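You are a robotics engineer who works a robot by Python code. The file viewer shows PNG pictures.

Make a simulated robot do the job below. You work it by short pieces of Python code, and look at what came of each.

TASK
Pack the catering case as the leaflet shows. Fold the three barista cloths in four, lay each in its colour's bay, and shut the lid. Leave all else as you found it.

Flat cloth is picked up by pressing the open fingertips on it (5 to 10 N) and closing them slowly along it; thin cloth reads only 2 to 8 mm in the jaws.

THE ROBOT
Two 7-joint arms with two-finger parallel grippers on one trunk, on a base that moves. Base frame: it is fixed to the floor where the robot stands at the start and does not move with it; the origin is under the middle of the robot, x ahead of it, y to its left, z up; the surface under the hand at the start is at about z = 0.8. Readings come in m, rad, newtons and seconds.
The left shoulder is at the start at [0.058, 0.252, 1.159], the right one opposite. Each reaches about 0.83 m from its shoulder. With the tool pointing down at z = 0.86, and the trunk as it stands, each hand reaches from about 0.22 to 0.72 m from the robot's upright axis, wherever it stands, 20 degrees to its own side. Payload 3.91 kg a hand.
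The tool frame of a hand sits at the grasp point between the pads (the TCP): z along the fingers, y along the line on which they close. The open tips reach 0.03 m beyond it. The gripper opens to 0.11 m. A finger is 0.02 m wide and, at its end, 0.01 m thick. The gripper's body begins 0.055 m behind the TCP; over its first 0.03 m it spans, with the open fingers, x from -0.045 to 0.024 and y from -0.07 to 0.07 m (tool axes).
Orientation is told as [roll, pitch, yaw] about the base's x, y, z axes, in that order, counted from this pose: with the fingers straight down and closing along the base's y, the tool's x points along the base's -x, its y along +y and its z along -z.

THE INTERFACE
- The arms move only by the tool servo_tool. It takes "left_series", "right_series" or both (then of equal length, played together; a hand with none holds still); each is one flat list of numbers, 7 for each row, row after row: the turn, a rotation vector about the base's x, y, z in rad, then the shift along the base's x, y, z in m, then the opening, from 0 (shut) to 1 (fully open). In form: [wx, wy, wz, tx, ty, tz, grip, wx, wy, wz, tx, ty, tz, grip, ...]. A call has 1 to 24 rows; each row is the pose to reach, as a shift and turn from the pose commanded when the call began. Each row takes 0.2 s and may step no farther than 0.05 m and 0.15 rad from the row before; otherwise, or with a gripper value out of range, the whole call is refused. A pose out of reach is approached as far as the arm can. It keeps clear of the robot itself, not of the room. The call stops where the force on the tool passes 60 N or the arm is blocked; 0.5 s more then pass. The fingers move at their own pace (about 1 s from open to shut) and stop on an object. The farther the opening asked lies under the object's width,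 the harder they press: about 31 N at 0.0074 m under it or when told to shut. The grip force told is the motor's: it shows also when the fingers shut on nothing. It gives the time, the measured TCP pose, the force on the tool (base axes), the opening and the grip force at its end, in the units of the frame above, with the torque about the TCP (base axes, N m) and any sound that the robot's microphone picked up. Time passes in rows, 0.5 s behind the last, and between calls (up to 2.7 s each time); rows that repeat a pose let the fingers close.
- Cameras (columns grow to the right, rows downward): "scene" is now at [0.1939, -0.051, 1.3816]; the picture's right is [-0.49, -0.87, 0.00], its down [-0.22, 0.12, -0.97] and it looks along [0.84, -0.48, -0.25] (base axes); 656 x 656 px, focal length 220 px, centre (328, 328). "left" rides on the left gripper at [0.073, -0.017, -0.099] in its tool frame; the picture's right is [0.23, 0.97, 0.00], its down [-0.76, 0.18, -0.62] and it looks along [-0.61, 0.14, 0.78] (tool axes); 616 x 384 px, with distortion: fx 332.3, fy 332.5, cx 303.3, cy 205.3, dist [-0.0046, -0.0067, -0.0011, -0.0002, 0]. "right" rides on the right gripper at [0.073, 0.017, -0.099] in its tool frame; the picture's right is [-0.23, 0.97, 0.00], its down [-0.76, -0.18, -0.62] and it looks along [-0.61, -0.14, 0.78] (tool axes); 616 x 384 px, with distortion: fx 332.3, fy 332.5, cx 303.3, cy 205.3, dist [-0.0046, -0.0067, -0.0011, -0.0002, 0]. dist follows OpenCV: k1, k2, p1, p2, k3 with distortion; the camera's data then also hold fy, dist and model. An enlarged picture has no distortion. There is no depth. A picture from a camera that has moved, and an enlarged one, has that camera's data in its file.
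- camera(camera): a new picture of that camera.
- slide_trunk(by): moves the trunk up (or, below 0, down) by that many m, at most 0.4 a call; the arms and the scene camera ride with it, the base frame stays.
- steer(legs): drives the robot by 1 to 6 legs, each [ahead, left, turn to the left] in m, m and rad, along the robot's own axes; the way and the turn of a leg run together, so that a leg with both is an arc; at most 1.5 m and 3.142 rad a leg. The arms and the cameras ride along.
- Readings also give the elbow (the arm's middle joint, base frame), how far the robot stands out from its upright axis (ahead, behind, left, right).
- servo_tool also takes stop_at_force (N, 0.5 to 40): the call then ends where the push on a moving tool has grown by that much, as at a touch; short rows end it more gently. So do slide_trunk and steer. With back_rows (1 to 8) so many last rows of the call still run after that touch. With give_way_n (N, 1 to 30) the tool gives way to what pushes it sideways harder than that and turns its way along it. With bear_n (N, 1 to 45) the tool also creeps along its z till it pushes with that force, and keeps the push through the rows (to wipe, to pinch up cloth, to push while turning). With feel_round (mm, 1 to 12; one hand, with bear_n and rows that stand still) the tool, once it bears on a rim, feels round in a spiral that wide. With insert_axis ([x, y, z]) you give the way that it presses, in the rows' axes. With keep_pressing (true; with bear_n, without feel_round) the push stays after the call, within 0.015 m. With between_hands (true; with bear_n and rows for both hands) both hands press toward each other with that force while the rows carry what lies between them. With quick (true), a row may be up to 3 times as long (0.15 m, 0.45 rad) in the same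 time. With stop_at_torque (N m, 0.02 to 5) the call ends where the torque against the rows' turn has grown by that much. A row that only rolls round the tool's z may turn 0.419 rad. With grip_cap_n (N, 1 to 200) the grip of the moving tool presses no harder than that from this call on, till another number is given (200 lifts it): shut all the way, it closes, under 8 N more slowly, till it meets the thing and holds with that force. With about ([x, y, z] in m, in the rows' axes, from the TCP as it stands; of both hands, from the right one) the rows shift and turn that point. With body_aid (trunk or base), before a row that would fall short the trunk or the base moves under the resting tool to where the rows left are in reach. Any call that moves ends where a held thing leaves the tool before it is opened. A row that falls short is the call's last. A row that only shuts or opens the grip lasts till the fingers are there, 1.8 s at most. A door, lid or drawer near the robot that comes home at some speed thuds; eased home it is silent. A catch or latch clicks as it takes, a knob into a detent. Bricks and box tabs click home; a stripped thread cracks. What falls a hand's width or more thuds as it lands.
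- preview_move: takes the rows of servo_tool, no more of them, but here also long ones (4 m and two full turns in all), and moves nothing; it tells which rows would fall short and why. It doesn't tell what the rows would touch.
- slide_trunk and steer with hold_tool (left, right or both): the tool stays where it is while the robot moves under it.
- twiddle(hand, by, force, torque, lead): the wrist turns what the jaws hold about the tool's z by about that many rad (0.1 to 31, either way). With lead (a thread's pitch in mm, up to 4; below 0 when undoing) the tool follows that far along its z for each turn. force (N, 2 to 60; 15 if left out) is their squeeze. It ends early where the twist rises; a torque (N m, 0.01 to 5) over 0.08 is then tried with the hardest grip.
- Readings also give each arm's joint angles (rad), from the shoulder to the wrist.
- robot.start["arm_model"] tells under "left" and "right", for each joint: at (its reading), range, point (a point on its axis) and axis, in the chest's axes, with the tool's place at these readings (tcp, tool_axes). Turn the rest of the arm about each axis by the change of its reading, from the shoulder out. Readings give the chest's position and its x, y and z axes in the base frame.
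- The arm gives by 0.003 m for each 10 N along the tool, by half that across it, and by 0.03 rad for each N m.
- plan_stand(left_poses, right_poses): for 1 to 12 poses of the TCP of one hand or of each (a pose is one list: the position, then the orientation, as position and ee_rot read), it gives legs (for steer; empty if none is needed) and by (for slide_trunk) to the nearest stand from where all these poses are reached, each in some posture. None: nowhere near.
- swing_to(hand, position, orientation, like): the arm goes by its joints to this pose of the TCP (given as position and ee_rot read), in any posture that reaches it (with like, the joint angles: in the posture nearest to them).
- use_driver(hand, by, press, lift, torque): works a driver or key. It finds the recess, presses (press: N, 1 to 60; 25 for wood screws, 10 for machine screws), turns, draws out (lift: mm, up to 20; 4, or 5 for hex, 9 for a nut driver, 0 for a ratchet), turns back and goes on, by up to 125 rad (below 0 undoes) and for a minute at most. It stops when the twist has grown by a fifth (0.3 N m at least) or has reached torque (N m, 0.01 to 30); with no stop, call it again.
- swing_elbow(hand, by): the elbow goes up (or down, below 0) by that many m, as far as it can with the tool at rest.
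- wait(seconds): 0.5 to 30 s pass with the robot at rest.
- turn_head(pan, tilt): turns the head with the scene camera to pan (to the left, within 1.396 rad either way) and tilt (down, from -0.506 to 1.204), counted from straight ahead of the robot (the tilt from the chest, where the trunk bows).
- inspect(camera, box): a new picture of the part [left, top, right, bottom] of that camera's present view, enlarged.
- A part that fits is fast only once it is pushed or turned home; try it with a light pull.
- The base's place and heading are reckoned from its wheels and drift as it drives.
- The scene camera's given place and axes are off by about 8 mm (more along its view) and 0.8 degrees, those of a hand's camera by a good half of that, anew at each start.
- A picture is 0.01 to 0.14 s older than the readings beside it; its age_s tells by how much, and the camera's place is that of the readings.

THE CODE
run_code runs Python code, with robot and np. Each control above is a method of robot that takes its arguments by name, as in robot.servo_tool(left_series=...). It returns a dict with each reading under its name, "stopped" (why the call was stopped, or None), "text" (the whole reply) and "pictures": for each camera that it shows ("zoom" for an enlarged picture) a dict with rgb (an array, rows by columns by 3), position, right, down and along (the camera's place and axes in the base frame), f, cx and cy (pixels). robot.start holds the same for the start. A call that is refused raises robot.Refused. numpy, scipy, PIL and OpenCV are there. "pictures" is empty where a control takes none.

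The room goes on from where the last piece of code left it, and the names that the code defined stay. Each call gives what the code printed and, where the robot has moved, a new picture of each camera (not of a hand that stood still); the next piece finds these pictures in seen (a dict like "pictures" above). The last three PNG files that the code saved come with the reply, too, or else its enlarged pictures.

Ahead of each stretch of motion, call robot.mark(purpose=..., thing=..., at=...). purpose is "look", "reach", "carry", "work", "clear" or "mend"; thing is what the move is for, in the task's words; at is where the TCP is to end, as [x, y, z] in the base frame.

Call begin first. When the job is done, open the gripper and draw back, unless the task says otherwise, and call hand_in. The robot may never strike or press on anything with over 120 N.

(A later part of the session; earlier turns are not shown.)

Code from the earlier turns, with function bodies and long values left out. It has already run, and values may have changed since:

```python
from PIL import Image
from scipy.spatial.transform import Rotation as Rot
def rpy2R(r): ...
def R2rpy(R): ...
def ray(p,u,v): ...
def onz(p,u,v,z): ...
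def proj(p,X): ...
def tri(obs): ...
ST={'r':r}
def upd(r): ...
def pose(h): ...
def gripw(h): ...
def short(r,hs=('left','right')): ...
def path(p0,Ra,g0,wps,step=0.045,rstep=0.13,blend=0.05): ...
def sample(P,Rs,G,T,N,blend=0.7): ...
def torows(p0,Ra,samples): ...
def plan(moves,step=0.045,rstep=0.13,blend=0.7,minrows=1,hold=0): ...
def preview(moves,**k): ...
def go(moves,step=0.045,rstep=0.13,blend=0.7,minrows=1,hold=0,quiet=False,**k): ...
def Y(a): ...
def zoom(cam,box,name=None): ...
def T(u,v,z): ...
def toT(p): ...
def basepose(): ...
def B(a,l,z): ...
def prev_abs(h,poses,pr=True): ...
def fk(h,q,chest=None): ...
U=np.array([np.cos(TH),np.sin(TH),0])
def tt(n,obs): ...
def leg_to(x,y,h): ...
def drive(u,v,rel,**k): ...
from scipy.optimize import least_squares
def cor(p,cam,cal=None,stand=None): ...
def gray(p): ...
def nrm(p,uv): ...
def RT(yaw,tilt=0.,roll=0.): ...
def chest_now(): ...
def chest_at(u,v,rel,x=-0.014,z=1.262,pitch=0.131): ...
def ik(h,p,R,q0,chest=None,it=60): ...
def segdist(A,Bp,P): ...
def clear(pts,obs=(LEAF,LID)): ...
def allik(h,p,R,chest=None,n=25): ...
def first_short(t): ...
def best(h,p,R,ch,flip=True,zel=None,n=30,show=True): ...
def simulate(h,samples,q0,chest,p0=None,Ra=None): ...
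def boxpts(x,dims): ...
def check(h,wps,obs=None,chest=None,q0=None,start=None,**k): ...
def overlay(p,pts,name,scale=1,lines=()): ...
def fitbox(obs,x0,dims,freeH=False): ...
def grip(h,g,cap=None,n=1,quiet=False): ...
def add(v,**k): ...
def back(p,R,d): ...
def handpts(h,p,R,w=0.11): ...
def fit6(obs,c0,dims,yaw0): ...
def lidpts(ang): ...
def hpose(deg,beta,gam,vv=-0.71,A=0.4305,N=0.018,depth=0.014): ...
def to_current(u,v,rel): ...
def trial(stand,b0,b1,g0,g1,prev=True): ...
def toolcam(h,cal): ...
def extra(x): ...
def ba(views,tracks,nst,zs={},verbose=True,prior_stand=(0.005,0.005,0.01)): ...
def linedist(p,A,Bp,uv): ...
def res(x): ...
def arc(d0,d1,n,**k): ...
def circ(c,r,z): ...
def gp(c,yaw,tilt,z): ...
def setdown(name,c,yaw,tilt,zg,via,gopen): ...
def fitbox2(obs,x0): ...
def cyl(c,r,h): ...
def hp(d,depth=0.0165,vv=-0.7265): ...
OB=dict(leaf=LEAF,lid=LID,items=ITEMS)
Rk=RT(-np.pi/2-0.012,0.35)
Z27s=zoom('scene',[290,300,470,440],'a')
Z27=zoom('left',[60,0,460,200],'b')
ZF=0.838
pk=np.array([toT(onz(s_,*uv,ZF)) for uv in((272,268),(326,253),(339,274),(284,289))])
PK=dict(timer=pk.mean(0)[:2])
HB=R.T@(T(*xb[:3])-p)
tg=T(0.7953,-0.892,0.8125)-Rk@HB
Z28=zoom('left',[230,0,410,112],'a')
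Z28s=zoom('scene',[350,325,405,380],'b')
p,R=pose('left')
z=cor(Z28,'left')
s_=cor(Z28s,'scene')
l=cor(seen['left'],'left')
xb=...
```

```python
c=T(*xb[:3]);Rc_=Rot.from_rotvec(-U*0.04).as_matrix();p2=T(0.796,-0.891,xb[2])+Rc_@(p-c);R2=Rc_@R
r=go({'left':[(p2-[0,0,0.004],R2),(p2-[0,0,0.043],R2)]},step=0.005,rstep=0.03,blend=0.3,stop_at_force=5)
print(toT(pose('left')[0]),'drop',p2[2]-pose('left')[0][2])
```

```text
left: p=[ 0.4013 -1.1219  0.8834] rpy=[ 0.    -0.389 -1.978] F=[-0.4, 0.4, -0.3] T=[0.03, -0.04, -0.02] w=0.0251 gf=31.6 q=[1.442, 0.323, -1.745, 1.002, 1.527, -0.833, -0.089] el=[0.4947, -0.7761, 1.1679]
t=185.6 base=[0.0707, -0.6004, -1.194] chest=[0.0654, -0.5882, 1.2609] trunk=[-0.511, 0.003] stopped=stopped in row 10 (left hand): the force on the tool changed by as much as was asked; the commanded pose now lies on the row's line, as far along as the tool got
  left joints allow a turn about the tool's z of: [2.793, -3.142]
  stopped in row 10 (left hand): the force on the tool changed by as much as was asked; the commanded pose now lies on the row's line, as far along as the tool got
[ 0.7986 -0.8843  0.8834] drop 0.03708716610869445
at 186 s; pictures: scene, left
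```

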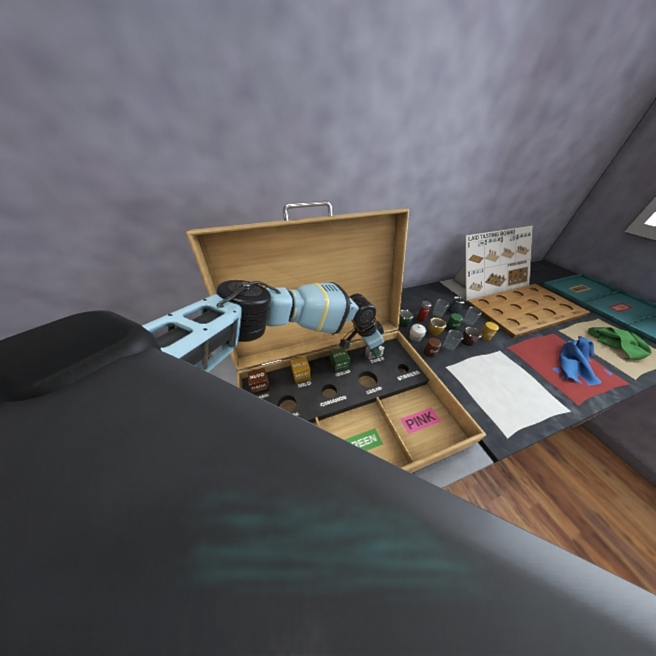

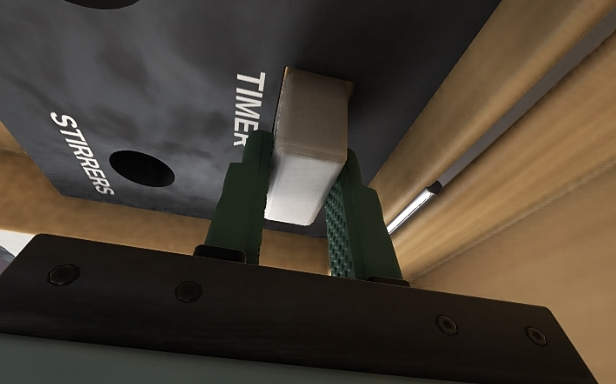

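```python
p,R=pose('left')
PK['cocoa']=np.array([0.7145,-0.564]);PK['cinn']=np.array([0.713,-0.694]);PK['sugar']=np.array([0.711,-0.8245]);PK['stir']=np.array([0.7095,-0.955])
pg,Rg=gp((0.992,-0.324),0.0,0.15,0.868)
wp=[(back(p,R,0.05),None,0.34),(T(0.78,-0.82,1.0),None,0.45),(T(0.78,-0.60,1.05),RT(-1.0,0.2),0.55),(T(0.82,-0.38,1.06),RT(-0.4,0.15),0.62),(T(0.95,-0.315,1.0),Rg,0.64),(back(pg,Rg,0.075),Rg,0.64)]
q=check('left',wp+[(pg,Rg,0.62)],obs=OB)
pk_,Rk=gp(PK['cinn'],-1.0,0.15,0.88)
wb=[(pg+T(-0.005,0,0.08),None),(T(0.90,-0.32,1.03),RT(-0.2,0.15)),(T(0.81,-0.40,1.06),RT(-0.5,0.15)),(T(0.73,-0.62,1.02),Rk),(pk_+[0,0,0.06],Rk),(pk_,Rk)]
check('left',wb,obs=OB,q0=q,start=(pg,Rg))
```

```text
rows 20 hand/arm clearance {'leaf': (0.069, 0.109), 'lid': (0.031, 0.057), 'items': (0.005, 0.125)} max err 0.0 q end [ 1.65  1.44 -2.17  1.42  1.53 -0.82  0.84] elbow [ 0.7598 -0.1772  1.2376]
rows 17 hand/arm clearance {'leaf': (0.062, 0.103), 'lid': (0.042, 0.057), 'items': (-0.006, 0.147)} max err 0.0 q end [ 1.55  0.71 -1.97  1.89  1.13 -1.08  1.14] elbow [ 0.8042 -0.4126  1.2031]
at 186 s; pictures: none, as the robot has not moved
```

```python
robot.mark(purpose='clear',thing='TIMER',at=back(p,R,0.05).tolist())
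grip('left',0.32,quiet=True)
robot.mark(purpose='reach',thing='CINNAMON shaker',at=pg.tolist())
go({'left':wp})
Z29=zoom('left',[190,20,430,200]);overlay(cor(Z29,'left'),[],'a',1.5,[circ((0.992,-0.324),0.022,0.8735)])
```

```text
left: p=[ 0.7806 -0.6711  0.9392] rpy=[ 0.003 -0.156 -0.387] F=[0.0, -0.7, 0.8] T=[0.01, 0.0, 0.01] w=0.0698 gf=0.0 q=[1.763, 1.599, -2.021, 1.611, 1.421, -1.079, 0.876] el=[0.6232, -0.4073, 1.2466]
t=190.8 base=[0.0707, -0.6004, -1.194] chest=[0.0653, -0.5879, 1.2612] trunk=[-0.511, 0.003] stopped=None
  left joints allow a turn about the tool's z of: [3.84, -2.094]
at 191 s; pictures: scene, left, a.png
```

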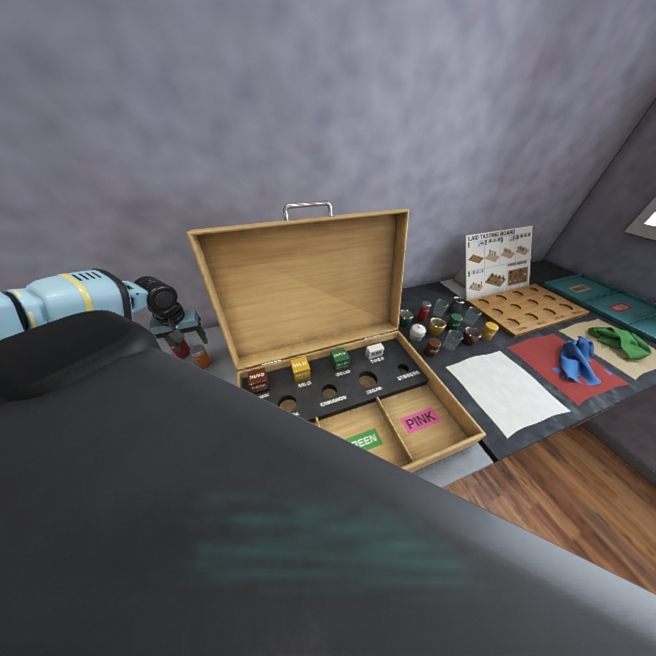

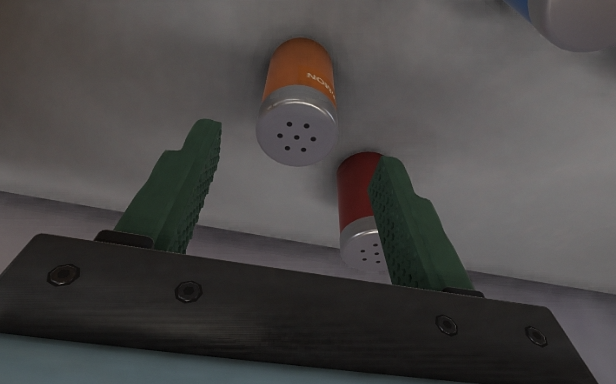

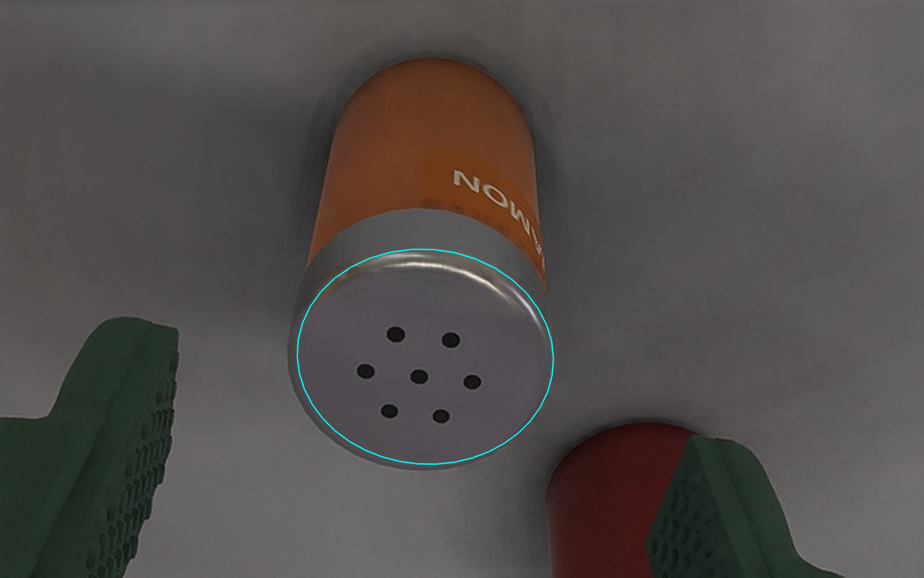

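```python
c=toT(onz(cor(Z29,'left'),419/1.5,377/1.5,0.875));print(c)
pg,Rg=gp(c[:2],0.0,0.15,0.868);pg=pg+Rg[:,1]*0.001
go({'left':[(back(pg,Rg,0.04),Rg,0.62),(pg,Rg,0.6)]},step=0.03,quiet=True)
grip('left',0.0,40)
p,R=pose('left');HB=R.T@(T(c[0],c[1],0.8)-p);HB[1]=-0.001
Lg=robot.camera(camera='left')['pictures']['left'];Image.fromarray(Lg['rgb']).save('c.png')
tg=T(*PK['cinn'],0.8125)-Rk@HB
robot.mark(purpose='carry',thing='CINNAMON shaker',at=tg.tolist())
wb=[(p+T(-0.005,0,0.08),None),(T(0.90,-0.32,1.03),RT(-0.2,0.15)),(T(0.81,-0.40,1.06),RT(-0.5,0.15)),(T(0.73,-0.62,1.02),Rk),(tg+[0,0,0.09],Rk),(tg+[0,0,0.042],Rk)]
go({'left':wb})
Z30=zoom('left',[200,0,420,220],'a');Z30s=zoom('scene',[295,350,365,420],'b')
```

```text
[ 0.9935 -0.3246  0.875 ]
left: p=[ 0.7936 -0.6775  0.8683] rpy=[-0.005 -0.148 -0.392] F=[-0.4, 0.8, -0.3] T=[-0.02, -0.02, 0.03] w=0.0438 gf=30.8 q=[1.599, 1.449, -2.096, 1.421, 1.534, -0.836, 0.826] el=[0.6347, -0.4477, 1.2345]
t=193.4 base=[0.0707, -0.6004, -1.194] chest=[0.0654, -0.588, 1.2612] trunk=[-0.511, 0.003] stopped=None
  left joints allow a turn about the tool's z of: [3.84, -2.094]
left: p=[ 0.3954 -0.9132  0.9263] rpy=[-0.001 -0.148 -1.393] F=[0.5, -0.3, 0.0] T=[0.01, -0.02, -0.02] w=0.0438 gf=30.3 q=[1.6, 0.744, -1.892, 1.958, 1.199, -1.173, 1.117] el=[0.5942, -0.6827, 1.2221]
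t=197.1 base=[0.0707, -0.6004, -1.194] chest=[0.0657, -0.5882, 1.2609] trunk=[-0.511, 0.003] stopped=None
  left joints allow a turn about the tool's z of: [4.189, -1.92]
at 197 s; pictures: scene, left, c.png, a.png, b.png
```

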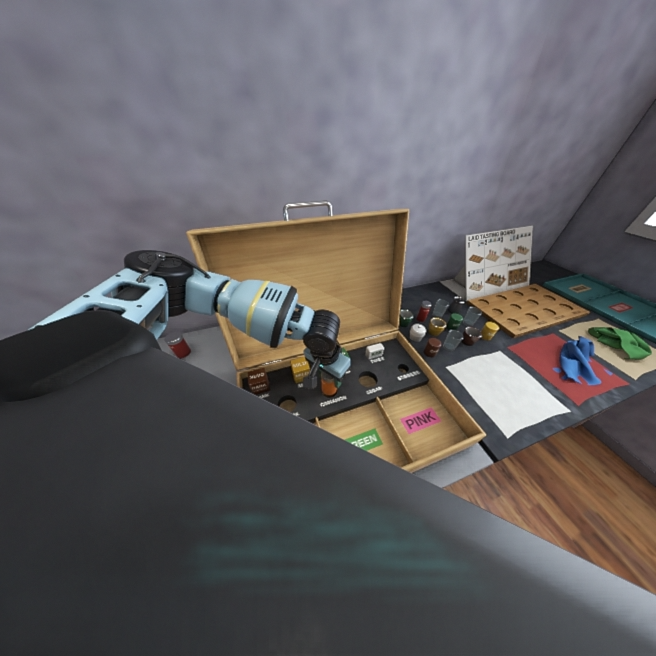

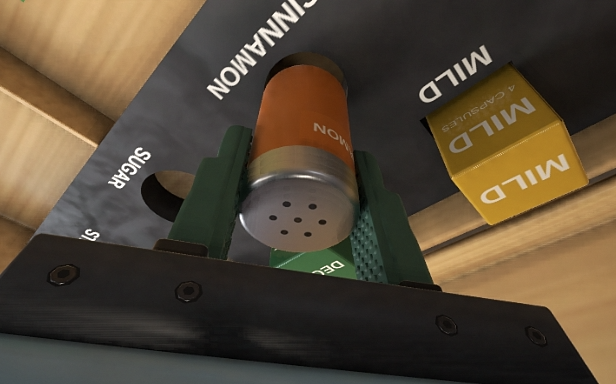

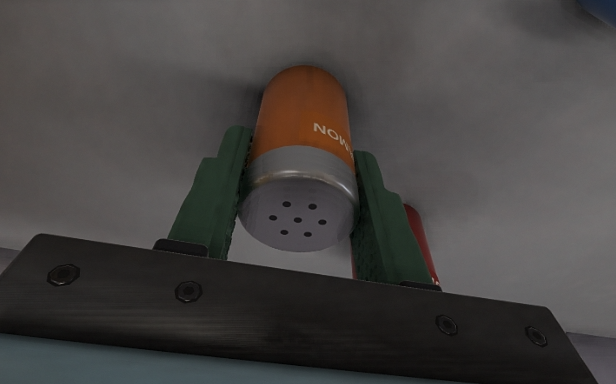

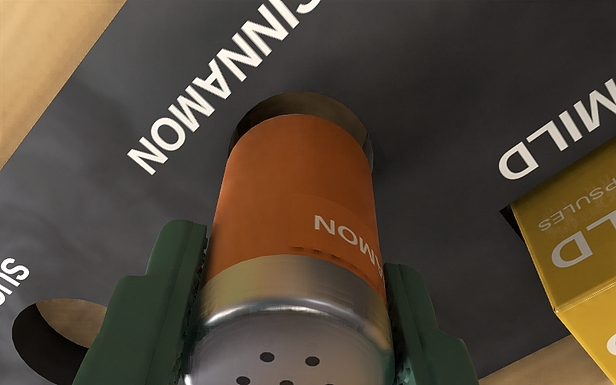

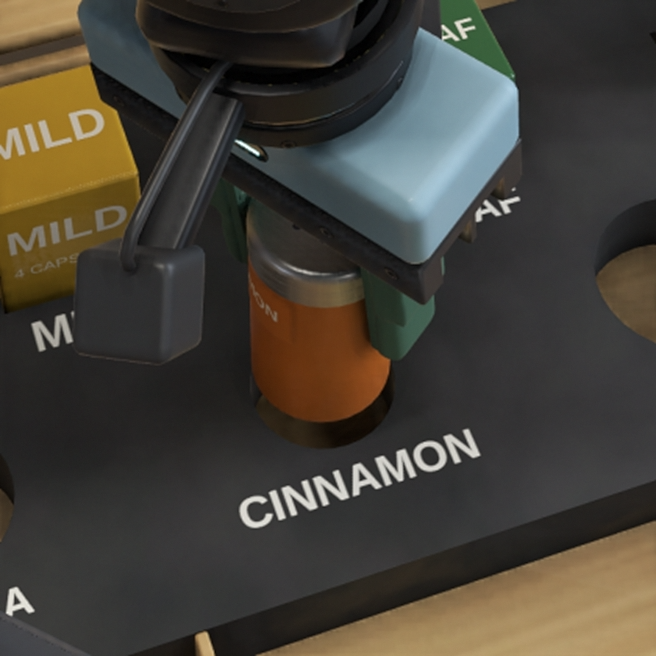

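```python
def fitcirc(p,uvs,z,r=None):
    Q=np.array([toT(onz(p,*uv,z))[:2] for uv in uvs])
    s=least_squares(lambda x:np.linalg.norm(Q-x[:2],axis=1)-(r or x[2]),[*(Q.mean(0)+(Q.mean(0)-toT(np.array(p['position']))[:2])*0.15),0.022]);return s.x[:2],(r or s.x[2]),np.abs(s.fun).max()
p,R=pose('left');zb=(p+R@HB)[2];z=cor(Z30,'left');s_=cor(Z30s,'scene');print(toT(p+R@HB))
a=fitcirc(z,[(230,145),(245,113),(270,96),(300,91),(335,98),(360,118),(373,150)],ZF);b=fitcirc(z,[(230,157),(245,131),(270,117),(300,113),(335,122),(358,141),(370,168)],zb+0.001);print(a,b)
print(fitcirc(s_,[(251,397),(268,430),(300,446),(335,447),(372,429),(393,400),(394,372)],ZF),fitcirc(s_,[(255,385),(275,409),(305,421),(335,421),(365,408),(387,382)],zb+0.001))
```

```text
[ 0.7136 -0.6955  0.858 ]
(array([ 0.7152, -0.6951]), np.float64(0.023518062925640005), np.float64(0.0002919586005527171)) (array([ 0.7115, -0.692 ]), np.float64(0.021290303020678567), np.float64(0.0003373252135575079))
(array([ 0.7138, -0.6948]), np.float64(0.02389347058297684), np.float64(0.000541910570160703)) (array([ 0.71  , -0.6927]), np.float64(0.02266389755559391), np.float64(0.00018256073393543848))
at 197 s; pictures: none, as the robot has not moved
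```

```python
h1=cor(Z29,'left');h2=cor(Lg,'left')
tt('top dot',[(h1,419/1.5,377/1.5),(h2,297.5,220)])
for zz in(0.795,0.80,0.805):
    print(zz,fitcirc(h1,[(x/1.5,y/1.5) for x,y in[(336,125),(360,84),(395,63),(432,57),(475,66),(510,90),(532,128)]],zz)[:2],fitcirc(h2,[(263,95),(272,78),(287,68),(304,65),(324,70),(338,82),(346,98)],zz)[:2])
```

```text
top dot [ 0.9908 -0.3251  0.8788] [array([-0.3, -0. ]), array([0.2, 0. ])]
0.795 (array([ 0.9938, -0.3245]), np.float64(0.023014568635379377)) (array([ 0.9944, -0.3248]), np.float64(0.02269142951974249))
0.8 (array([ 0.9915, -0.3249]), np.float64(0.022517991808190103)) (array([ 0.9915, -0.3253]), np.float64(0.02199089958449273))
0.805 (array([ 0.9891, -0.3253]), np.float64(0.022021414980926378)) (array([ 0.9887, -0.3258]), np.float64(0.021290369649342118))
at 197 s; pictures: none, as the robot has not moved
```

```python
def insert(d,zend,name):
    p,R=pose('left');p2=p+T(d[0],d[1],-0.003)
    r=go({'left':[(p2,R),(np.array([p2[0],p2[1],zend]),R)]},step=0.005,blend=0.3,stop_at_force=5)
    print(name,toT(pose('left')[0]),'bottom z',(pose('left')[0]+pose('left')[1]@HB)[2])
insert((0.0033,-0.0025),0.873,'cinn')
```

```text
left: p=[ 0.3984 -0.9146  0.8817] rpy=[ 0.001 -0.146 -1.39 ] F=[-0.8, 0.7, 0.1] T=[0.03, 0.01, -0.02] w=0.0438 gf=31.6 q=[1.525, 0.71, -1.93, 1.873, 1.134, -1.096, 1.112] el=[0.5855, -0.6863, 1.2011]
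t=199.9 base=[0.0707, -0.6004, -1.194] chest=[0.0653, -0.5878, 1.2613] trunk=[-0.511, 0.003] stopped=stopped in row 12 (left hand): the force on the tool changed by as much as was asked; the commanded pose now lies on the row's line, as far along as the tool got
  left joints allow a turn about the tool's z of: [4.363, -2.094]
  stopped in row 12 (left hand): the force on the tool changed by as much as was asked; the commanded pose now lies on the row's line, as far along as the tool got
cinn [ 0.7169 -0.6937  0.8817] bottom z 0.8133935859172718
at 200 s; pictures: scene, left
```

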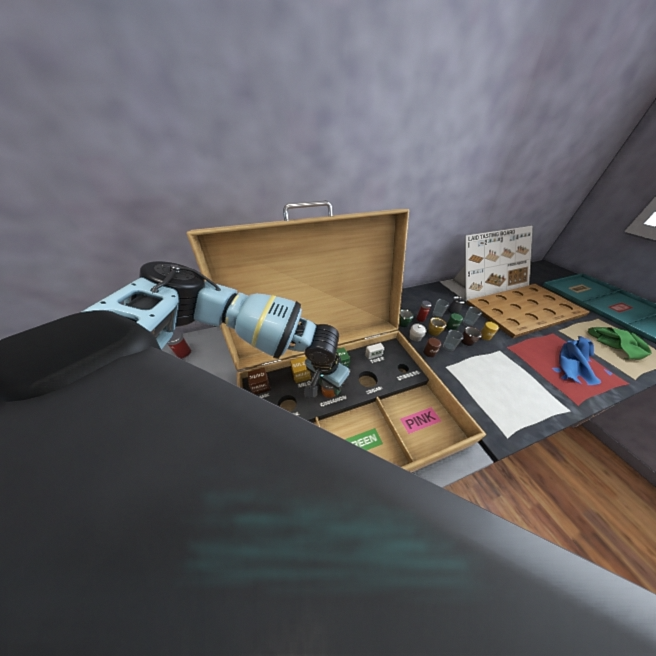

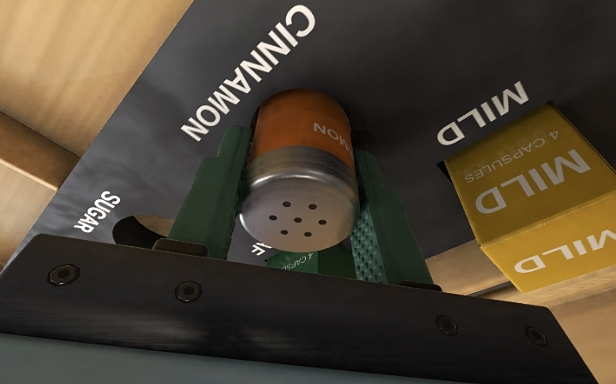

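```python
p,R=pose('left')
ITEMS=np.vstack([cyl((0.906,-0.0995),0.018,0.897),cyl((0.888,-0.2125),0.03,0.872)]);OB['items']=ITEMS
pg,Rg=gp((1.070,-0.244),0.1,0.2,0.876)
wp=[(back(p,R,0.05),None,0.52),(T(0.72,-0.66,1.01),None,0.6),(T(0.82,-0.39,1.06),RT(-0.45,0.2),0.66),(T(0.99,-0.26,1.01),Rg,0.7),(back(pg,Rg,0.075),Rg,0.7)]
q=check('left',wp+[(pg,Rg,0.66)],obs=OB)
pk_,Rk=gp(PK['cocoa'],-0.8,0.2,0.888)
wb=[(pg+T(-0.005,0,0.08),None),(T(0.94,-0.28,1.03),RT(-0.1,0.2)),(T(0.81,-0.40,1.06),RT(-0.5,0.2)),(T(0.74,-0.54,1.03),Rk),(pk_+[0,0,0.06],Rk),(pk_,Rk)]
check('left',wb,obs=OB,q0=q,start=(pg,Rg))
```

```text
rows 18 hand/arm clearance {'leaf': (0.058, 0.108), 'lid': (0.04, 0.081), 'items': (0.088, 0.168)} max err 0.0001 q end [ 1.56  1.35 -2.17  0.97  1.92 -0.78  0.45] elbow [ 0.7732 -0.2018  1.2279]
rows 16 hand/arm clearance {'leaf': (0.052, 0.052), 'lid': (0.049, 0.095), 'items': (0.106, 0.187)} max err 0.0 q end [ 1.57  1.08 -2.1   2.26  0.85 -1.09  1.41] elbow [ 0.8035 -0.2885  1.2185]
at 200 s; pictures: none, as the robot has not moved
```

```python
robot.mark(purpose='clear',thing='CINNAMON shaker',at=back(p,R,0.05).tolist())
grip('left',0.5,quiet=True)
robot.mark(purpose='reach',thing='COCOA shaker',at=pg.tolist())
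go({'left':wp})
Z31=zoom('left',[190,10,430,200],'a')
```

```text
left: p=[ 0.8774 -0.6306  0.9477] rpy=[-0.003 -0.194 -0.294] F=[0.0, -0.2, 0.0] T=[0.0, 0.0, 0.02] w=0.0767 gf=0.1 q=[1.7, 1.546, -1.958, 1.223, 1.602, -1.026, 0.595] el=[0.6302, -0.4268, 1.2441]
t=204.9 base=[0.0707, -0.6004, -1.194] chest=[0.0668, -0.5902, 1.2586] trunk=[-0.511, 0.003] stopped=None
  left joints allow a turn about the tool's z of: [3.491, -2.269]
at 205 s; pictures: scene, left, a.png
```

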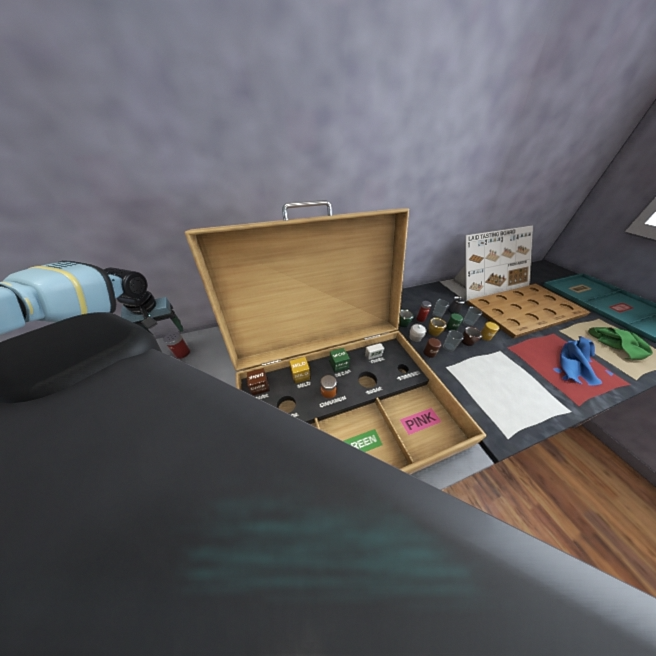

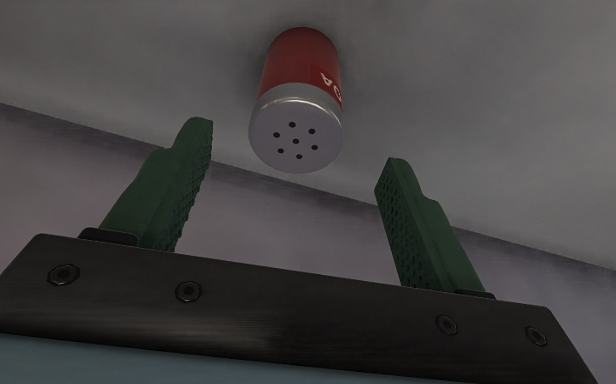

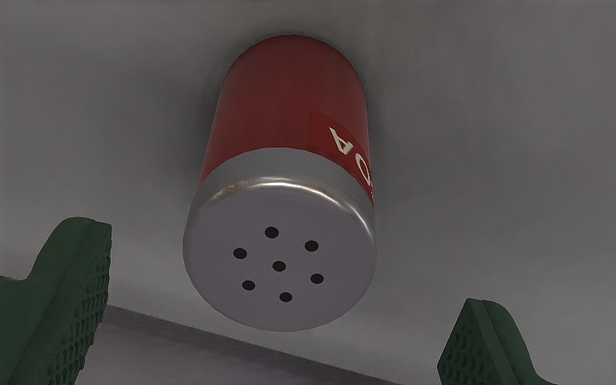

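```python
c,rr,e=fitcirc(cor(Z31,'left'),[(223,88),(238,59),(262,41),(293,34),(325,42),(351,63),(366,98)],0.8);print(c,rr,e,toT(onz(cor(Z31,'left'),279,266,0.887)))
pg,Rg=gp(c,0.1,0.2,0.876);pg=pg+Rg[:,1]*0.001
go({'left':[(back(pg,Rg,0.04),Rg,0.68),(pg,Rg,0.66)]},step=0.03,quiet=True)
grip('left',0.0,40)
p,R=pose('left');HB=R.T@(T(c[0],c[1],0.8)-p);HB[1]=-0.001
tg=T(*PK['cocoa'],0.8125)-Rk@HB
robot.mark(purpose='carry',thing='COCOA shaker',at=tg.tolist())
wb=[(p+T(-0.005,0,0.08),None),(T(0.94,-0.28,1.03),RT(-0.1,0.2)),(T(0.81,-0.40,1.06),RT(-0.5,0.2)),(T(0.74,-0.54,1.03),Rk),(tg+[0,0,0.09],Rk),(tg+[0,0,0.04],Rk)]
go({'left':wb})
Z32=zoom('left',[200,0,420,140],'a')
check('left',[(tg,Rk)],obs=OB)
```

```text
[ 1.0713 -0.2467] 0.025570047966587586 0.00011033594788099205 [ 1.0709 -0.2469  0.887 ]
left: p=[ 0.894  -0.6318  0.8781] rpy=[ 0.004 -0.2   -0.29 ] F=[0.3, -0.1, -0.2] T=[-0.03, 0.0, 0.01] w=0.0518 gf=30.9 q=[1.553, 1.361, -2.138, 0.979, 1.885, -0.791, 0.466] el=[0.6375, -0.4792, 1.2271]
t=208.0 base=[0.0707, -0.6004, -1.194] chest=[0.0664, -0.5879, 1.2601] trunk=[-0.511, 0.003] stopped=None
  left joints allow a turn about the tool's z of: [3.491, -2.618]
left: p=[ 0.4455 -0.7907  0.9299] rpy=[-0.005 -0.205 -1.186] F=[1.9, 0.3, -1.3] T=[-0.01, 0.04, 0.01] w=0.0518 gf=31.6 q=[1.607, 1.148, -2.005, 2.34, 0.949, -1.176, 1.353] el=[0.6364, -0.5549, 1.2268]
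t=211.7 base=[0.0707, -0.6004, -1.194] chest=[0.0664, -0.5879, 1.2604] trunk=[-0.511, 0.003] stopped=None
  left joints allow a turn about the tool's z of: [4.538, -1.745]
rows 1 hand/arm clearance {'leaf': (0.094, 0.05), 'lid': (0.12, 0.12), 'items': (0.309, 0.284)} max err 0.0 q end [ 1.52  1.09 -2.04  2.27  0.86 -1.12  1.39] elbow [ 0.8025 -0.2819  1.2124]
at 212 s; pictures: scene, left, a.png
```

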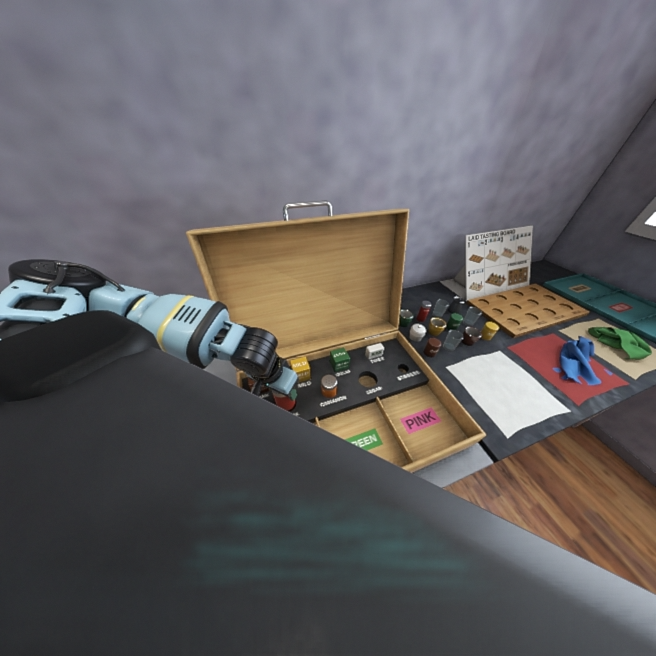

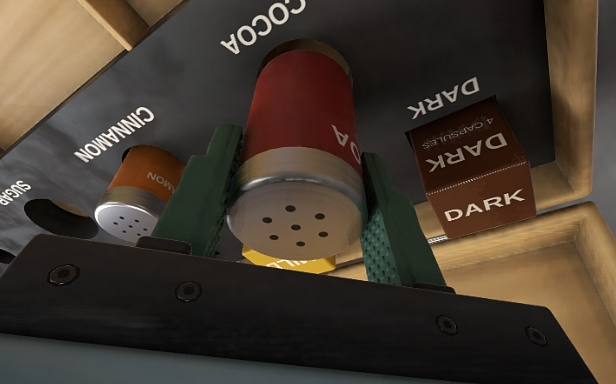

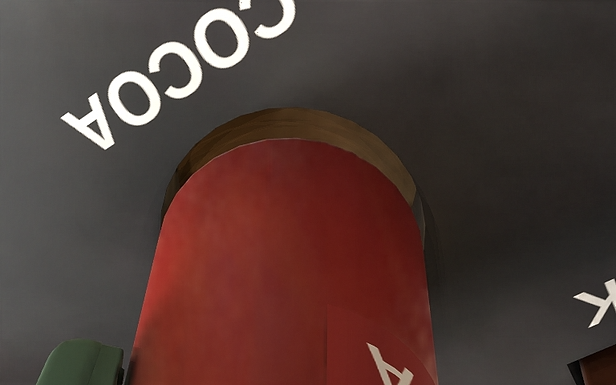

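```python
p,R=pose('left');zb=(p+R@HB)[2];z=cor(Z32,'left');print(toT(p+R@HB))
a=fitcirc(z,[(163,205),(180,161),(215,128),(255,111),(295,107),(340,117),(385,146),(412,183)],ZF);b=fitcirc(z,[(165,217),(187,180),(220,154),(260,141),(295,138),(340,148),(380,171),(412,207)],zb);print(a,b)
d=a[0]-b[0];print(d)
if np.linalg.norm(d)<0.005: insert(d,0.882,'cocoa')
```

```text
[ 0.715  -0.5651  0.8518]
(array([ 0.7163, -0.5648]), np.float64(0.027144696599150035), np.float64(0.00011255450894773547)) (array([ 0.7155, -0.5635]), np.float64(0.02640593282874992), np.float64(0.00014170935260849477))
[ 0.0008 -0.0013]
left: p=[ 0.4453 -0.792   0.889 ] rpy=[-0.003 -0.205 -1.186] F=[0.8, 0.1, 0.6] T=[-0.02, -0.08, 0.02] w=0.0518 gf=30.9 q=[1.538, 1.089, -2.054, 2.26, 0.853, -1.105, 1.396] el=[0.6319, -0.5701, 1.2111]
t=214.3 base=[0.0707, -0.6004, -1.194] chest=[0.0663, -0.5878, 1.2601] trunk=[-0.511, 0.004] stopped=stopped in row 10 (left hand): the force on the tool changed by as much as was asked; the commanded pose now lies on the row's line, as far along as the tool got
  left joints allow a turn about the tool's z of: [4.538, -1.745]
  stopped in row 10 (left hand): the force on the tool changed by as much as was asked; the commanded pose now lies on the row's line, as far along as the tool got
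cocoa [ 0.7135 -0.5625  0.889 ] bottom z 0.8109372130091317
at 214 s; pictures: scene, left
```

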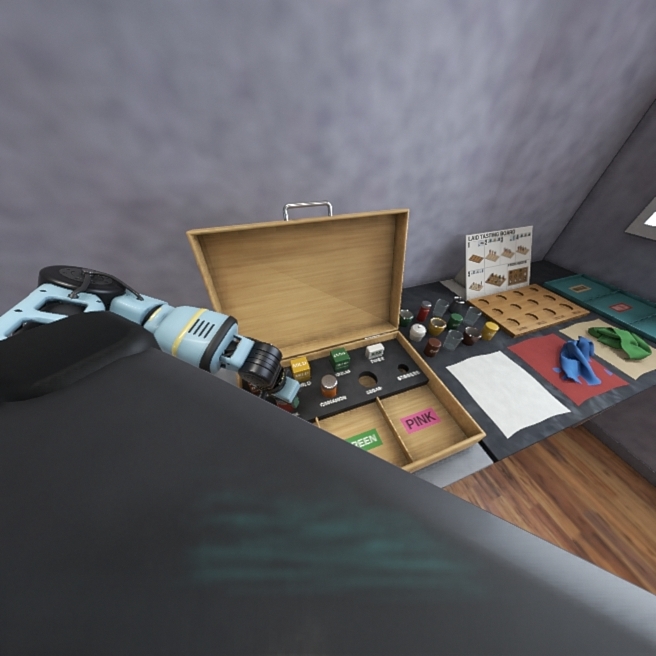

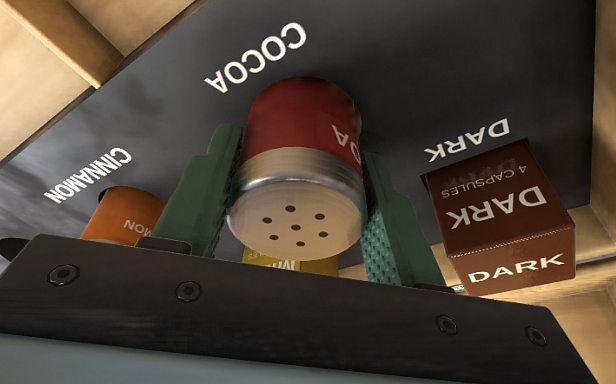

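```python
p,R=pose('left')
OB['items']=cyl((0.888,-0.2125),0.03,0.872)
pg,Rg=gp((0.906,-0.102),0.0,0.3,0.884)
wp=[(back(p,R,0.055),None,0.58),(T(0.74,-0.55,1.03),None,0.58),(T(0.82,-0.38,1.06),RT(-0.45,0.25),0.56),(T(0.875,-0.15,1.02),Rg,0.55),(back(pg,Rg,0.075),Rg,0.55)]
q=check('left',wp+[(pg,Rg,0.52)],obs=OB)
pk_,Rk=gp(PK['stir'],-1.2,0.3,0.896)
wb=[(pg+T(0,0,0.08),None),(T(0.87,-0.22,1.04),RT(-0.2,0.3)),(T(0.81,-0.42,1.07),RT(-0.6,0.3)),(T(0.74,-0.75,1.05),Rk),(pk_+[0,0,0.11],Rk),(pk_,Rk)]
check('left',wb,obs=OB,q0=q,start=(pg,Rg))
```

```text
rows 17 hand/arm clearance {'leaf': (0.047, 0.004), 'lid': (0.069, 0.126), 'items': (0.037, 0.158)} max err 0.0 q end [ 2.09  2.24 -2.22  1.62  1.2  -0.97  0.35] elbow [ 0.5606 -0.0446  1.1695]
rows 25 hand/arm clearance {'leaf': (0.061, 0.017), 'lid': (0.068, 0.097), 'items': (0.066, 0.178)} max err 0.0 q end [ 1.5   0.01 -1.83  0.85  1.42 -0.97  0.55] elbow [ 0.687  -0.6072  1.1793]
at 214 s; pictures: none, as the robot has not moved
```

```python
def swing_sim(h,q,by,chest=None):
    chest=chest or chest_now();t,Rt,pts,ax=fk(h,q,chest);z0=pts[3][2];q=np.array(q,float)
    for _ in range(200):
        _,_,pts,ax=fk(h,q,chest)
        if abs(pts[3][2]-z0)>=abs(by): break
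        J=np.vstack([np.cross(ax,t-pts).T,ax.T]);n=np.linalg.svd(J)[2][-1]
        dz=fk(h,q+n*0.01,chest)[2][3][2]-pts[3][2]
        q2,e,p2=ik(h,t,Rt,q+n*0.03*np.sign(dz*by),chest)
        if e>1e-3 or (p2[3][2]-pts[3][2])*by<=0: break
        q=q2
    return q
for tilt in(0.2,):
  for yaw in (0.0,0.4):
    pg,Rg=gp((0.906,-0.102),yaw,tilt,0.884)
    w1=[(back(p,R,0.055),None,0.58),(T(0.74,-0.55,1.03),None,0.58),(T(0.82,-0.38,1.06),RT(-0.45,tilt),0.56),(T(0.875,-0.15,1.03),Rg,0.55),(back(pg,Rg,0.085),Rg,0.55)]
    q1=check('left',w1,obs=OB)
    for by in(0.001,0.08):
        q2=swing_sim('left',q1,by);print('  swing',by,end=' ');q3=check('left',[(pg,Rg)],obs=OB,q0=q2,start=(back(pg,Rg,0.085),Rg))
    pk_,Rk=gp(PK['stir'],-1.2,tilt,0.896)
    wb=[(pg+T(0,0,0.08),None),(T(0.87,-0.22,1.04),RT(-0.2,tilt)),(T(0.81,-0.42,1.07),RT(-0.6,tilt)),(T(0.74,-0.75,1.05),Rk),(pk_+[0,0,0.11],Rk),(pk_,Rk)]
    print('  back',end=' ');check('left',wb,obs=OB,q0=q3,start=(pg,Rg))
```

```text
rows 15 hand/arm clearance {'leaf': (0.051, 0.057), 'lid': (0.063, 0.122), 'items': (0.076, 0.24)} max err 0.0 q end [ 1.97  2.26 -1.93  1.74  1.31 -1.26  0.33] elbow [ 0.5502 -0.0356  1.1975]
  swing 0.001 rows 2 hand/arm clearance {'leaf': (0.092, 0.019), 'lid': (0.276, 0.281), 'items': (0.065, 0.16)} max err 0.0 q end [ 2.07  2.17 -2.23  1.56  1.3  -1.03  0.32] elbow [ 0.5822 -0.048   1.1807]
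  swing 0.08 rows 2 hand/arm clearance {'leaf': (0.092, 0.065), 'lid': (0.276, 0.281), 'items': (0.065, 0.16)} max err 0.0 q end [ 1.6   2.01 -2.12  1.56  1.55 -0.73  0.38] elbow [ 0.6219 -0.0543  1.2539]
  back rows 25 hand/arm clearance {'leaf': (0.073, 0.073), 'lid': (0.062, 0.08), 'items': (0.066, 0.18)} max err 0.0 q end [ 1.38 -0.07 -1.52  0.66  1.24 -1.17  0.37] elbow [ 0.6595 -0.6189  1.1537]
rows 16 hand/arm clearance {'leaf': (0.051, 0.057), 'lid': (0.063, 0.122), 'items': (0.075, 0.234)} max err 0.0 q end [ 1.97  2.23 -1.95  1.77  1.23 -1.3   0.81] elbow [ 0.5604 -0.0376  1.1996]
  swing 0.001 rows 2 hand/arm clearance {'leaf': (0.108, 0.024), 'lid': (0.254, 0.265), 'items': (0.065, 0.154)} max err 0.0 q end [ 2.05  2.14 -2.24  1.58  1.22 -1.06  0.81] elbow [ 0.5906 -0.0497  1.1858]
  swing 0.08 rows 2 hand/arm clearance {'leaf': (0.108, 0.07), 'lid': (0.254, 0.265), 'items': (0.065, 0.154)} max err 0.0 q end [ 1.57  1.98 -2.1   1.58  1.43 -0.78  0.9 ] elbow [ 0.6301 -0.0583  1.257 ]
  back rows 26 hand/arm clearance {'leaf': (0.073, 0.077), 'lid': (0.061, 0.081), 'items': (0.067, 0.175)} max err 0.0 q end [ 1.39 -0.07 -1.53  0.66  1.25 -1.17  0.37] elbow [ 0.6597 -0.619   1.1544]
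at 214 s; pictures: none, as the robot has not moved
```

```python
robot.mark(purpose='clear',thing='COCOA shaker',at=back(p,R,0.055).tolist())
grip('left',0.57,quiet=True)
robot.mark(purpose='reach',thing='STIRRERS tube',at=pg.tolist())
go({'left':w1},quiet=True)
r=upd(robot.swing_elbow(hand='left',by=0.09));short(r,['left']);print(toT(np.array(r['left_elbow'])))
check('left',[(pg,Rg)],obs=OB)
Z33=zoom('left',[190,10,430,200],'a')
```

```text
left: p=[ 0.7795 -0.4413  0.9677] rpy=[ 0.001 -0.201  0.005] F=[0.5, 0.6, -0.1] T=[0.01, 0.0, 0.0] w=0.0611 gf=0.0 q=[1.421, 2.128, -1.785, 1.77, 1.461, -0.962, 0.897] el=[0.5303, -0.2657, 1.2943]
t=220.2 base=[0.0707, -0.6004, -1.194] chest=[0.0657, -0.5869, 1.2597] trunk=[-0.511, 0.004] stopped=None
[ 0.5915 -0.0435  1.2943]
rows 2 hand/arm clearance {'leaf': (0.108, 0.076), 'lid': (0.254, 0.264), 'items': (0.041, 0.154)} max err 0.0 q end [ 1.47  1.95 -2.06  1.58  1.47 -0.73  0.91] elbow [ 0.6375 -0.0622  1.2672]
at 220 s; pictures: scene, left, a.png
```

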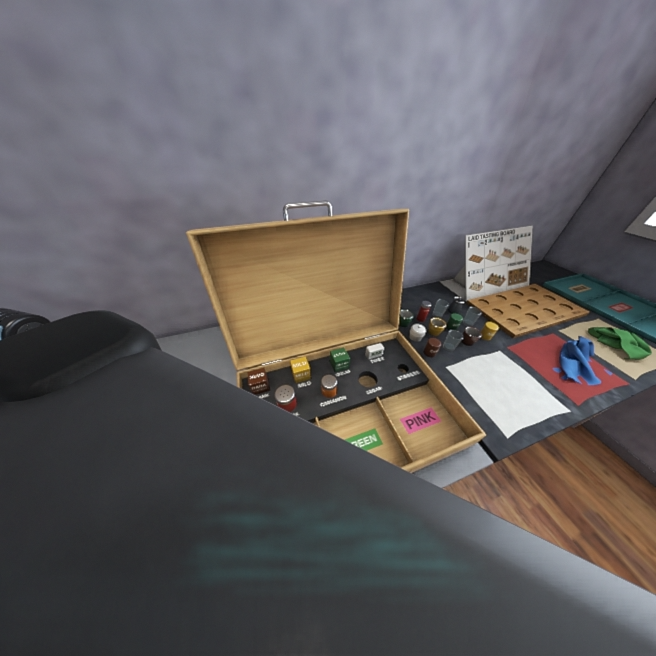

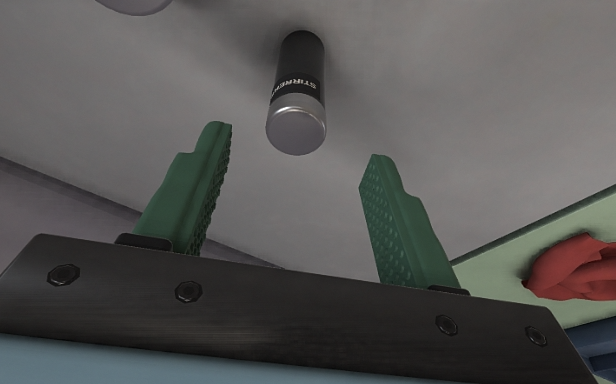

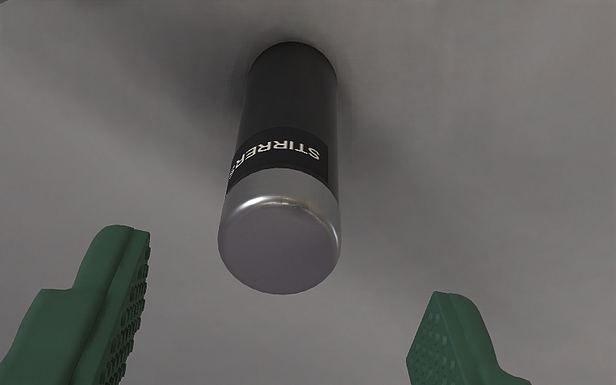

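```python
c,rr,e=fitcirc(cor(Z33,'left'),[(248,76),(256,57),(271,46),(291,41),(312,46),(328,59),(337,80)],0.8,0.017);print(c,rr,e)
pg,Rg=gp(c,0.4,0.2,0.884);pg=pg+Rg[:,1]*0.001
go({'left':[(back(pg,Rg,0.045),Rg,0.53),(pg,Rg,0.5)]},step=0.03,quiet=True)
grip('left',0.0,40)
p,R=pose('left');HB=R.T@(T(c[0],c[1],0.8)-p);HB[1]=-0.001
tg=T(*PK['stir'],0.8125)-Rk@HB
robot.mark(purpose='carry',thing='STIRRERS tube',at=tg.tolist())
wb=[(p+T(0,0,0.09),None),(T(0.87,-0.22,1.04),RT(-0.1,0.2)),(T(0.81,-0.42,1.07),RT(-0.6,0.2)),(T(0.74,-0.75,1.05),Rk),(tg+[0,0,0.10],Rk),(tg+[0,0,0.04],Rk)]
check('left',wb,obs=OB);go({'left':wb},step=0.049,rstep=0.14)
Z34=zoom('left',[220,0,400,112],'a');Z34s=zoom('scene',[375,340,430,395],'b')
```

```text
[ 0.9119 -0.1028] 0.017 0.00022949028285308357
left: p=[ 0.8011 -0.4401  0.8853] rpy=[ 0.001 -0.2    0.005] F=[0.0, 0.8, 0.0] T=[-0.03, 0.0, 0.0] w=0.0335 gf=30.8 q=[1.44, 1.939, -2.04, 1.557, 1.504, -0.719, 0.883] el=[0.5687, -0.3045, 1.2691]
t=221.7 base=[0.0707, -0.6004, -1.194] chest=[0.0658, -0.587, 1.2596] trunk=[-0.511, 0.004] stopped=None
  left joints allow a turn about the tool's z of: [3.84, -2.094]
rows 25 hand/arm clearance {'leaf': (0.073, 0.088), 'lid': (0.061, 0.08), 'items': (0.07, 0.176)} max err 0.0 q end [ 1.42 -0.02 -1.44  0.77  1.2  -1.27  0.41] elbow [ 0.6746 -0.612   1.1671]
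left: p=[ 0.2969 -1.1478  0.935 ] rpy=[-0.002 -0.196 -1.589] F=[-0.3, -0.1, -0.8] T=[0.01, -0.01, 0.01] w=0.0335 gf=30.5 q=[1.421, -0.003, -1.459, 0.798, 1.21, -1.271, 0.422] el=[0.3964, -0.8246, 1.1671]
t=227.5 base=[0.0707, -0.6004, -1.194] chest=[0.0658, -0.587, 1.2597] trunk=[-0.511, 0.004] stopped=None
  left joints allow a turn about the tool's z of: [3.316, -2.618]
at 228 s; pictures: scene, left, a.png, b.png
```

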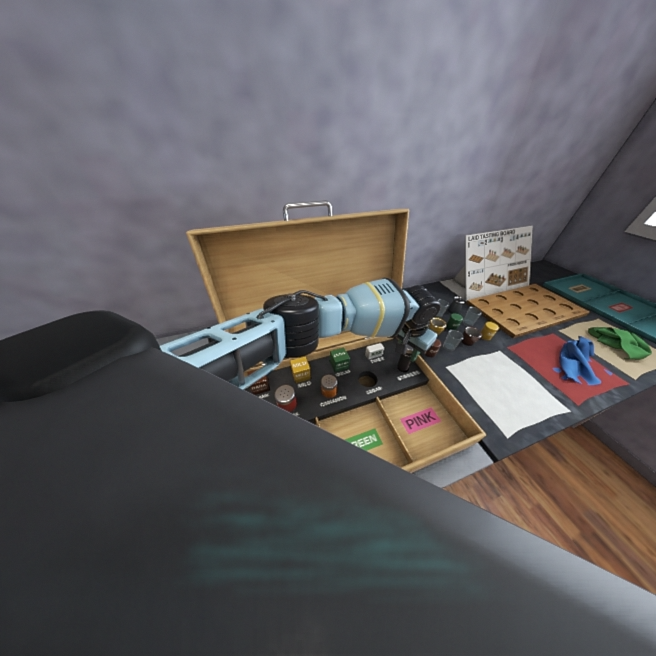

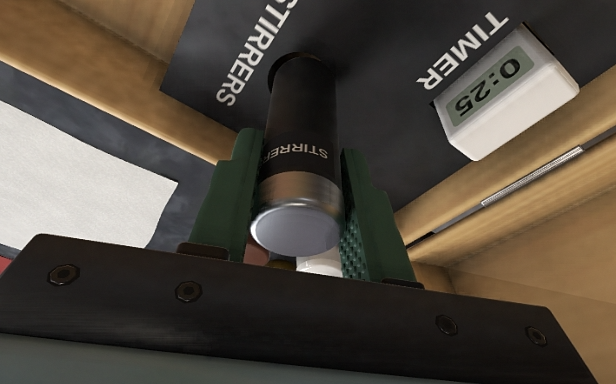

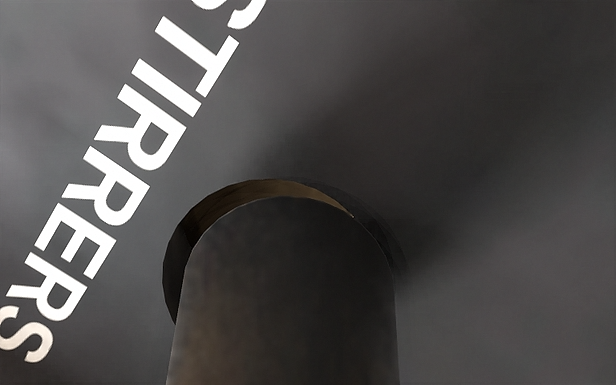

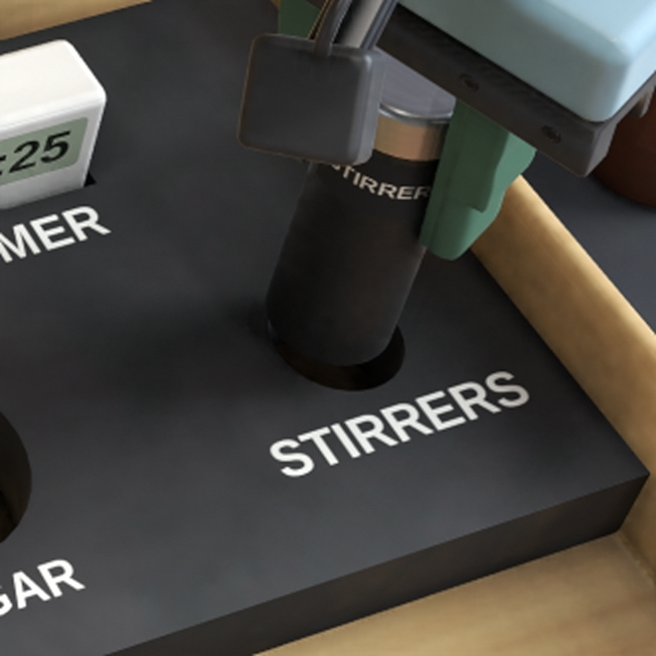

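```python
p,R=pose('left');zb=(p+R@HB)[2];z=cor(Z34,'left');s_=cor(Z34s,'scene');print(toT(p+R@HB))
a=fitcirc(z,[(174,322),(162,280),(168,240),(195,205),(235,183),(270,178),(305,183)],ZF);b=fitcirc(z,[(186,268),(200,235),(228,210),(262,198),(300,197),(335,207),(360,222)],zb,0.0168);print(a,b)
a2=fitcirc(s_,[(272,338),(290,366),(320,384),(355,390),(390,378),(406,350),(400,328)],ZF);b2=fitcirc(s_,[(266,305),(280,338),(310,360),(345,366),(378,354),(393,333)],zb,0.0168);print(a2,b2)
d=a[0]-b[0];print(d,a2[0]-b2[0])
if np.linalg.norm(d)<0.005 and np.linalg.norm(d-(a2[0]-b2[0]))<0.002: insert((d+a2[0]-b2[0])/2,0.890,'stir')
```

```text
[ 0.7117 -0.9507  0.8497]
(array([ 0.712 , -0.9558]), np.float64(0.018745326783672408), np.float64(0.00018501399878846636)) (array([ 0.7119, -0.95  ]), 0.0168, np.float64(0.00021446608580702464))
(array([ 0.7093, -0.9563]), np.float64(0.018575666723930837), np.float64(0.0002980264061616007)) (array([ 0.709 , -0.9503]), 0.0168, np.float64(0.0004821288989615459))
[ 0.     -0.0058] [ 0.0003 -0.0061]
at 228 s; pictures: none, as the robot has not moved
```

```python
insert((0.0001,-0.0059),0.890,'stir')
```

```text
left: p=[ 0.2932 -1.1555  0.9222] rpy=[-0.001 -0.194 -1.588] F=[1.3, 1.9, -0.1] T=[0.16, -0.09, 0.0] w=0.0335 gf=30.7 q=[1.408, -0.068, -1.452, 0.672, 1.206, -1.243, 0.365] el=[0.3751, -0.8248, 1.1662]
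t=229.1 base=[0.0707, -0.6003, -1.194] chest=[0.0658, -0.5866, 1.2596] trunk=[-0.511, 0.003] stopped=stopped in row 5 (left hand): the force on the tool changed by as much as was asked; the commanded pose now lies on the row's line, as far along as the tool got
  left joints allow a turn about the tool's z of: [3.316, -2.618]
  stopped in row 5 (left hand): the force on the tool changed by as much as was asked; the commanded pose now lies on the row's line, as far along as the tool got
stir [ 0.7114 -0.9566  0.9222] bottom z 0.8368883791857207
at 229 s; pictures: scene, left
```

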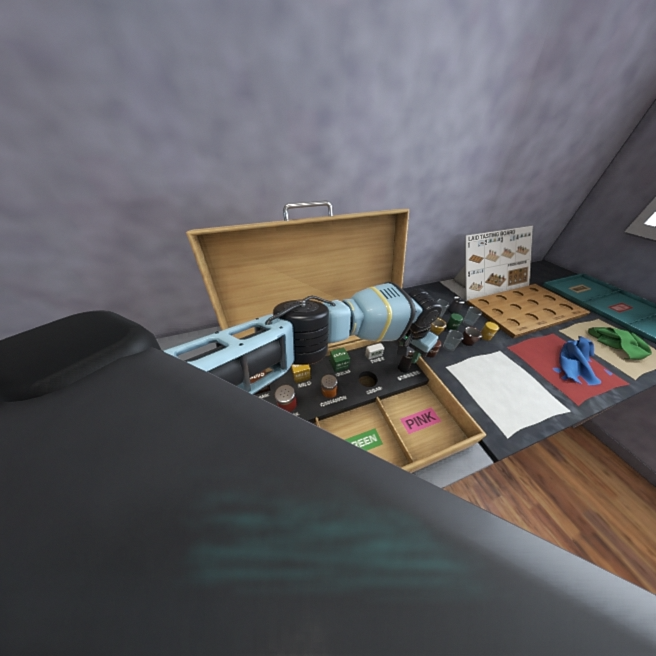

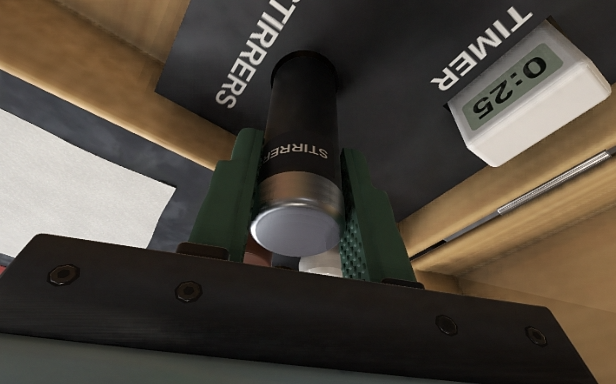

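```python
Z35=zoom('left',[250,30,360,100],'a');Z35s=zoom('scene',[385,350,425,390],'b')
print(toT(np.array(ST['r']['left_wrist_force'])))
```

```text
[ 0.4778  2.2521 -0.1   ]
at 229 s; pictures: a.png, b.png
```

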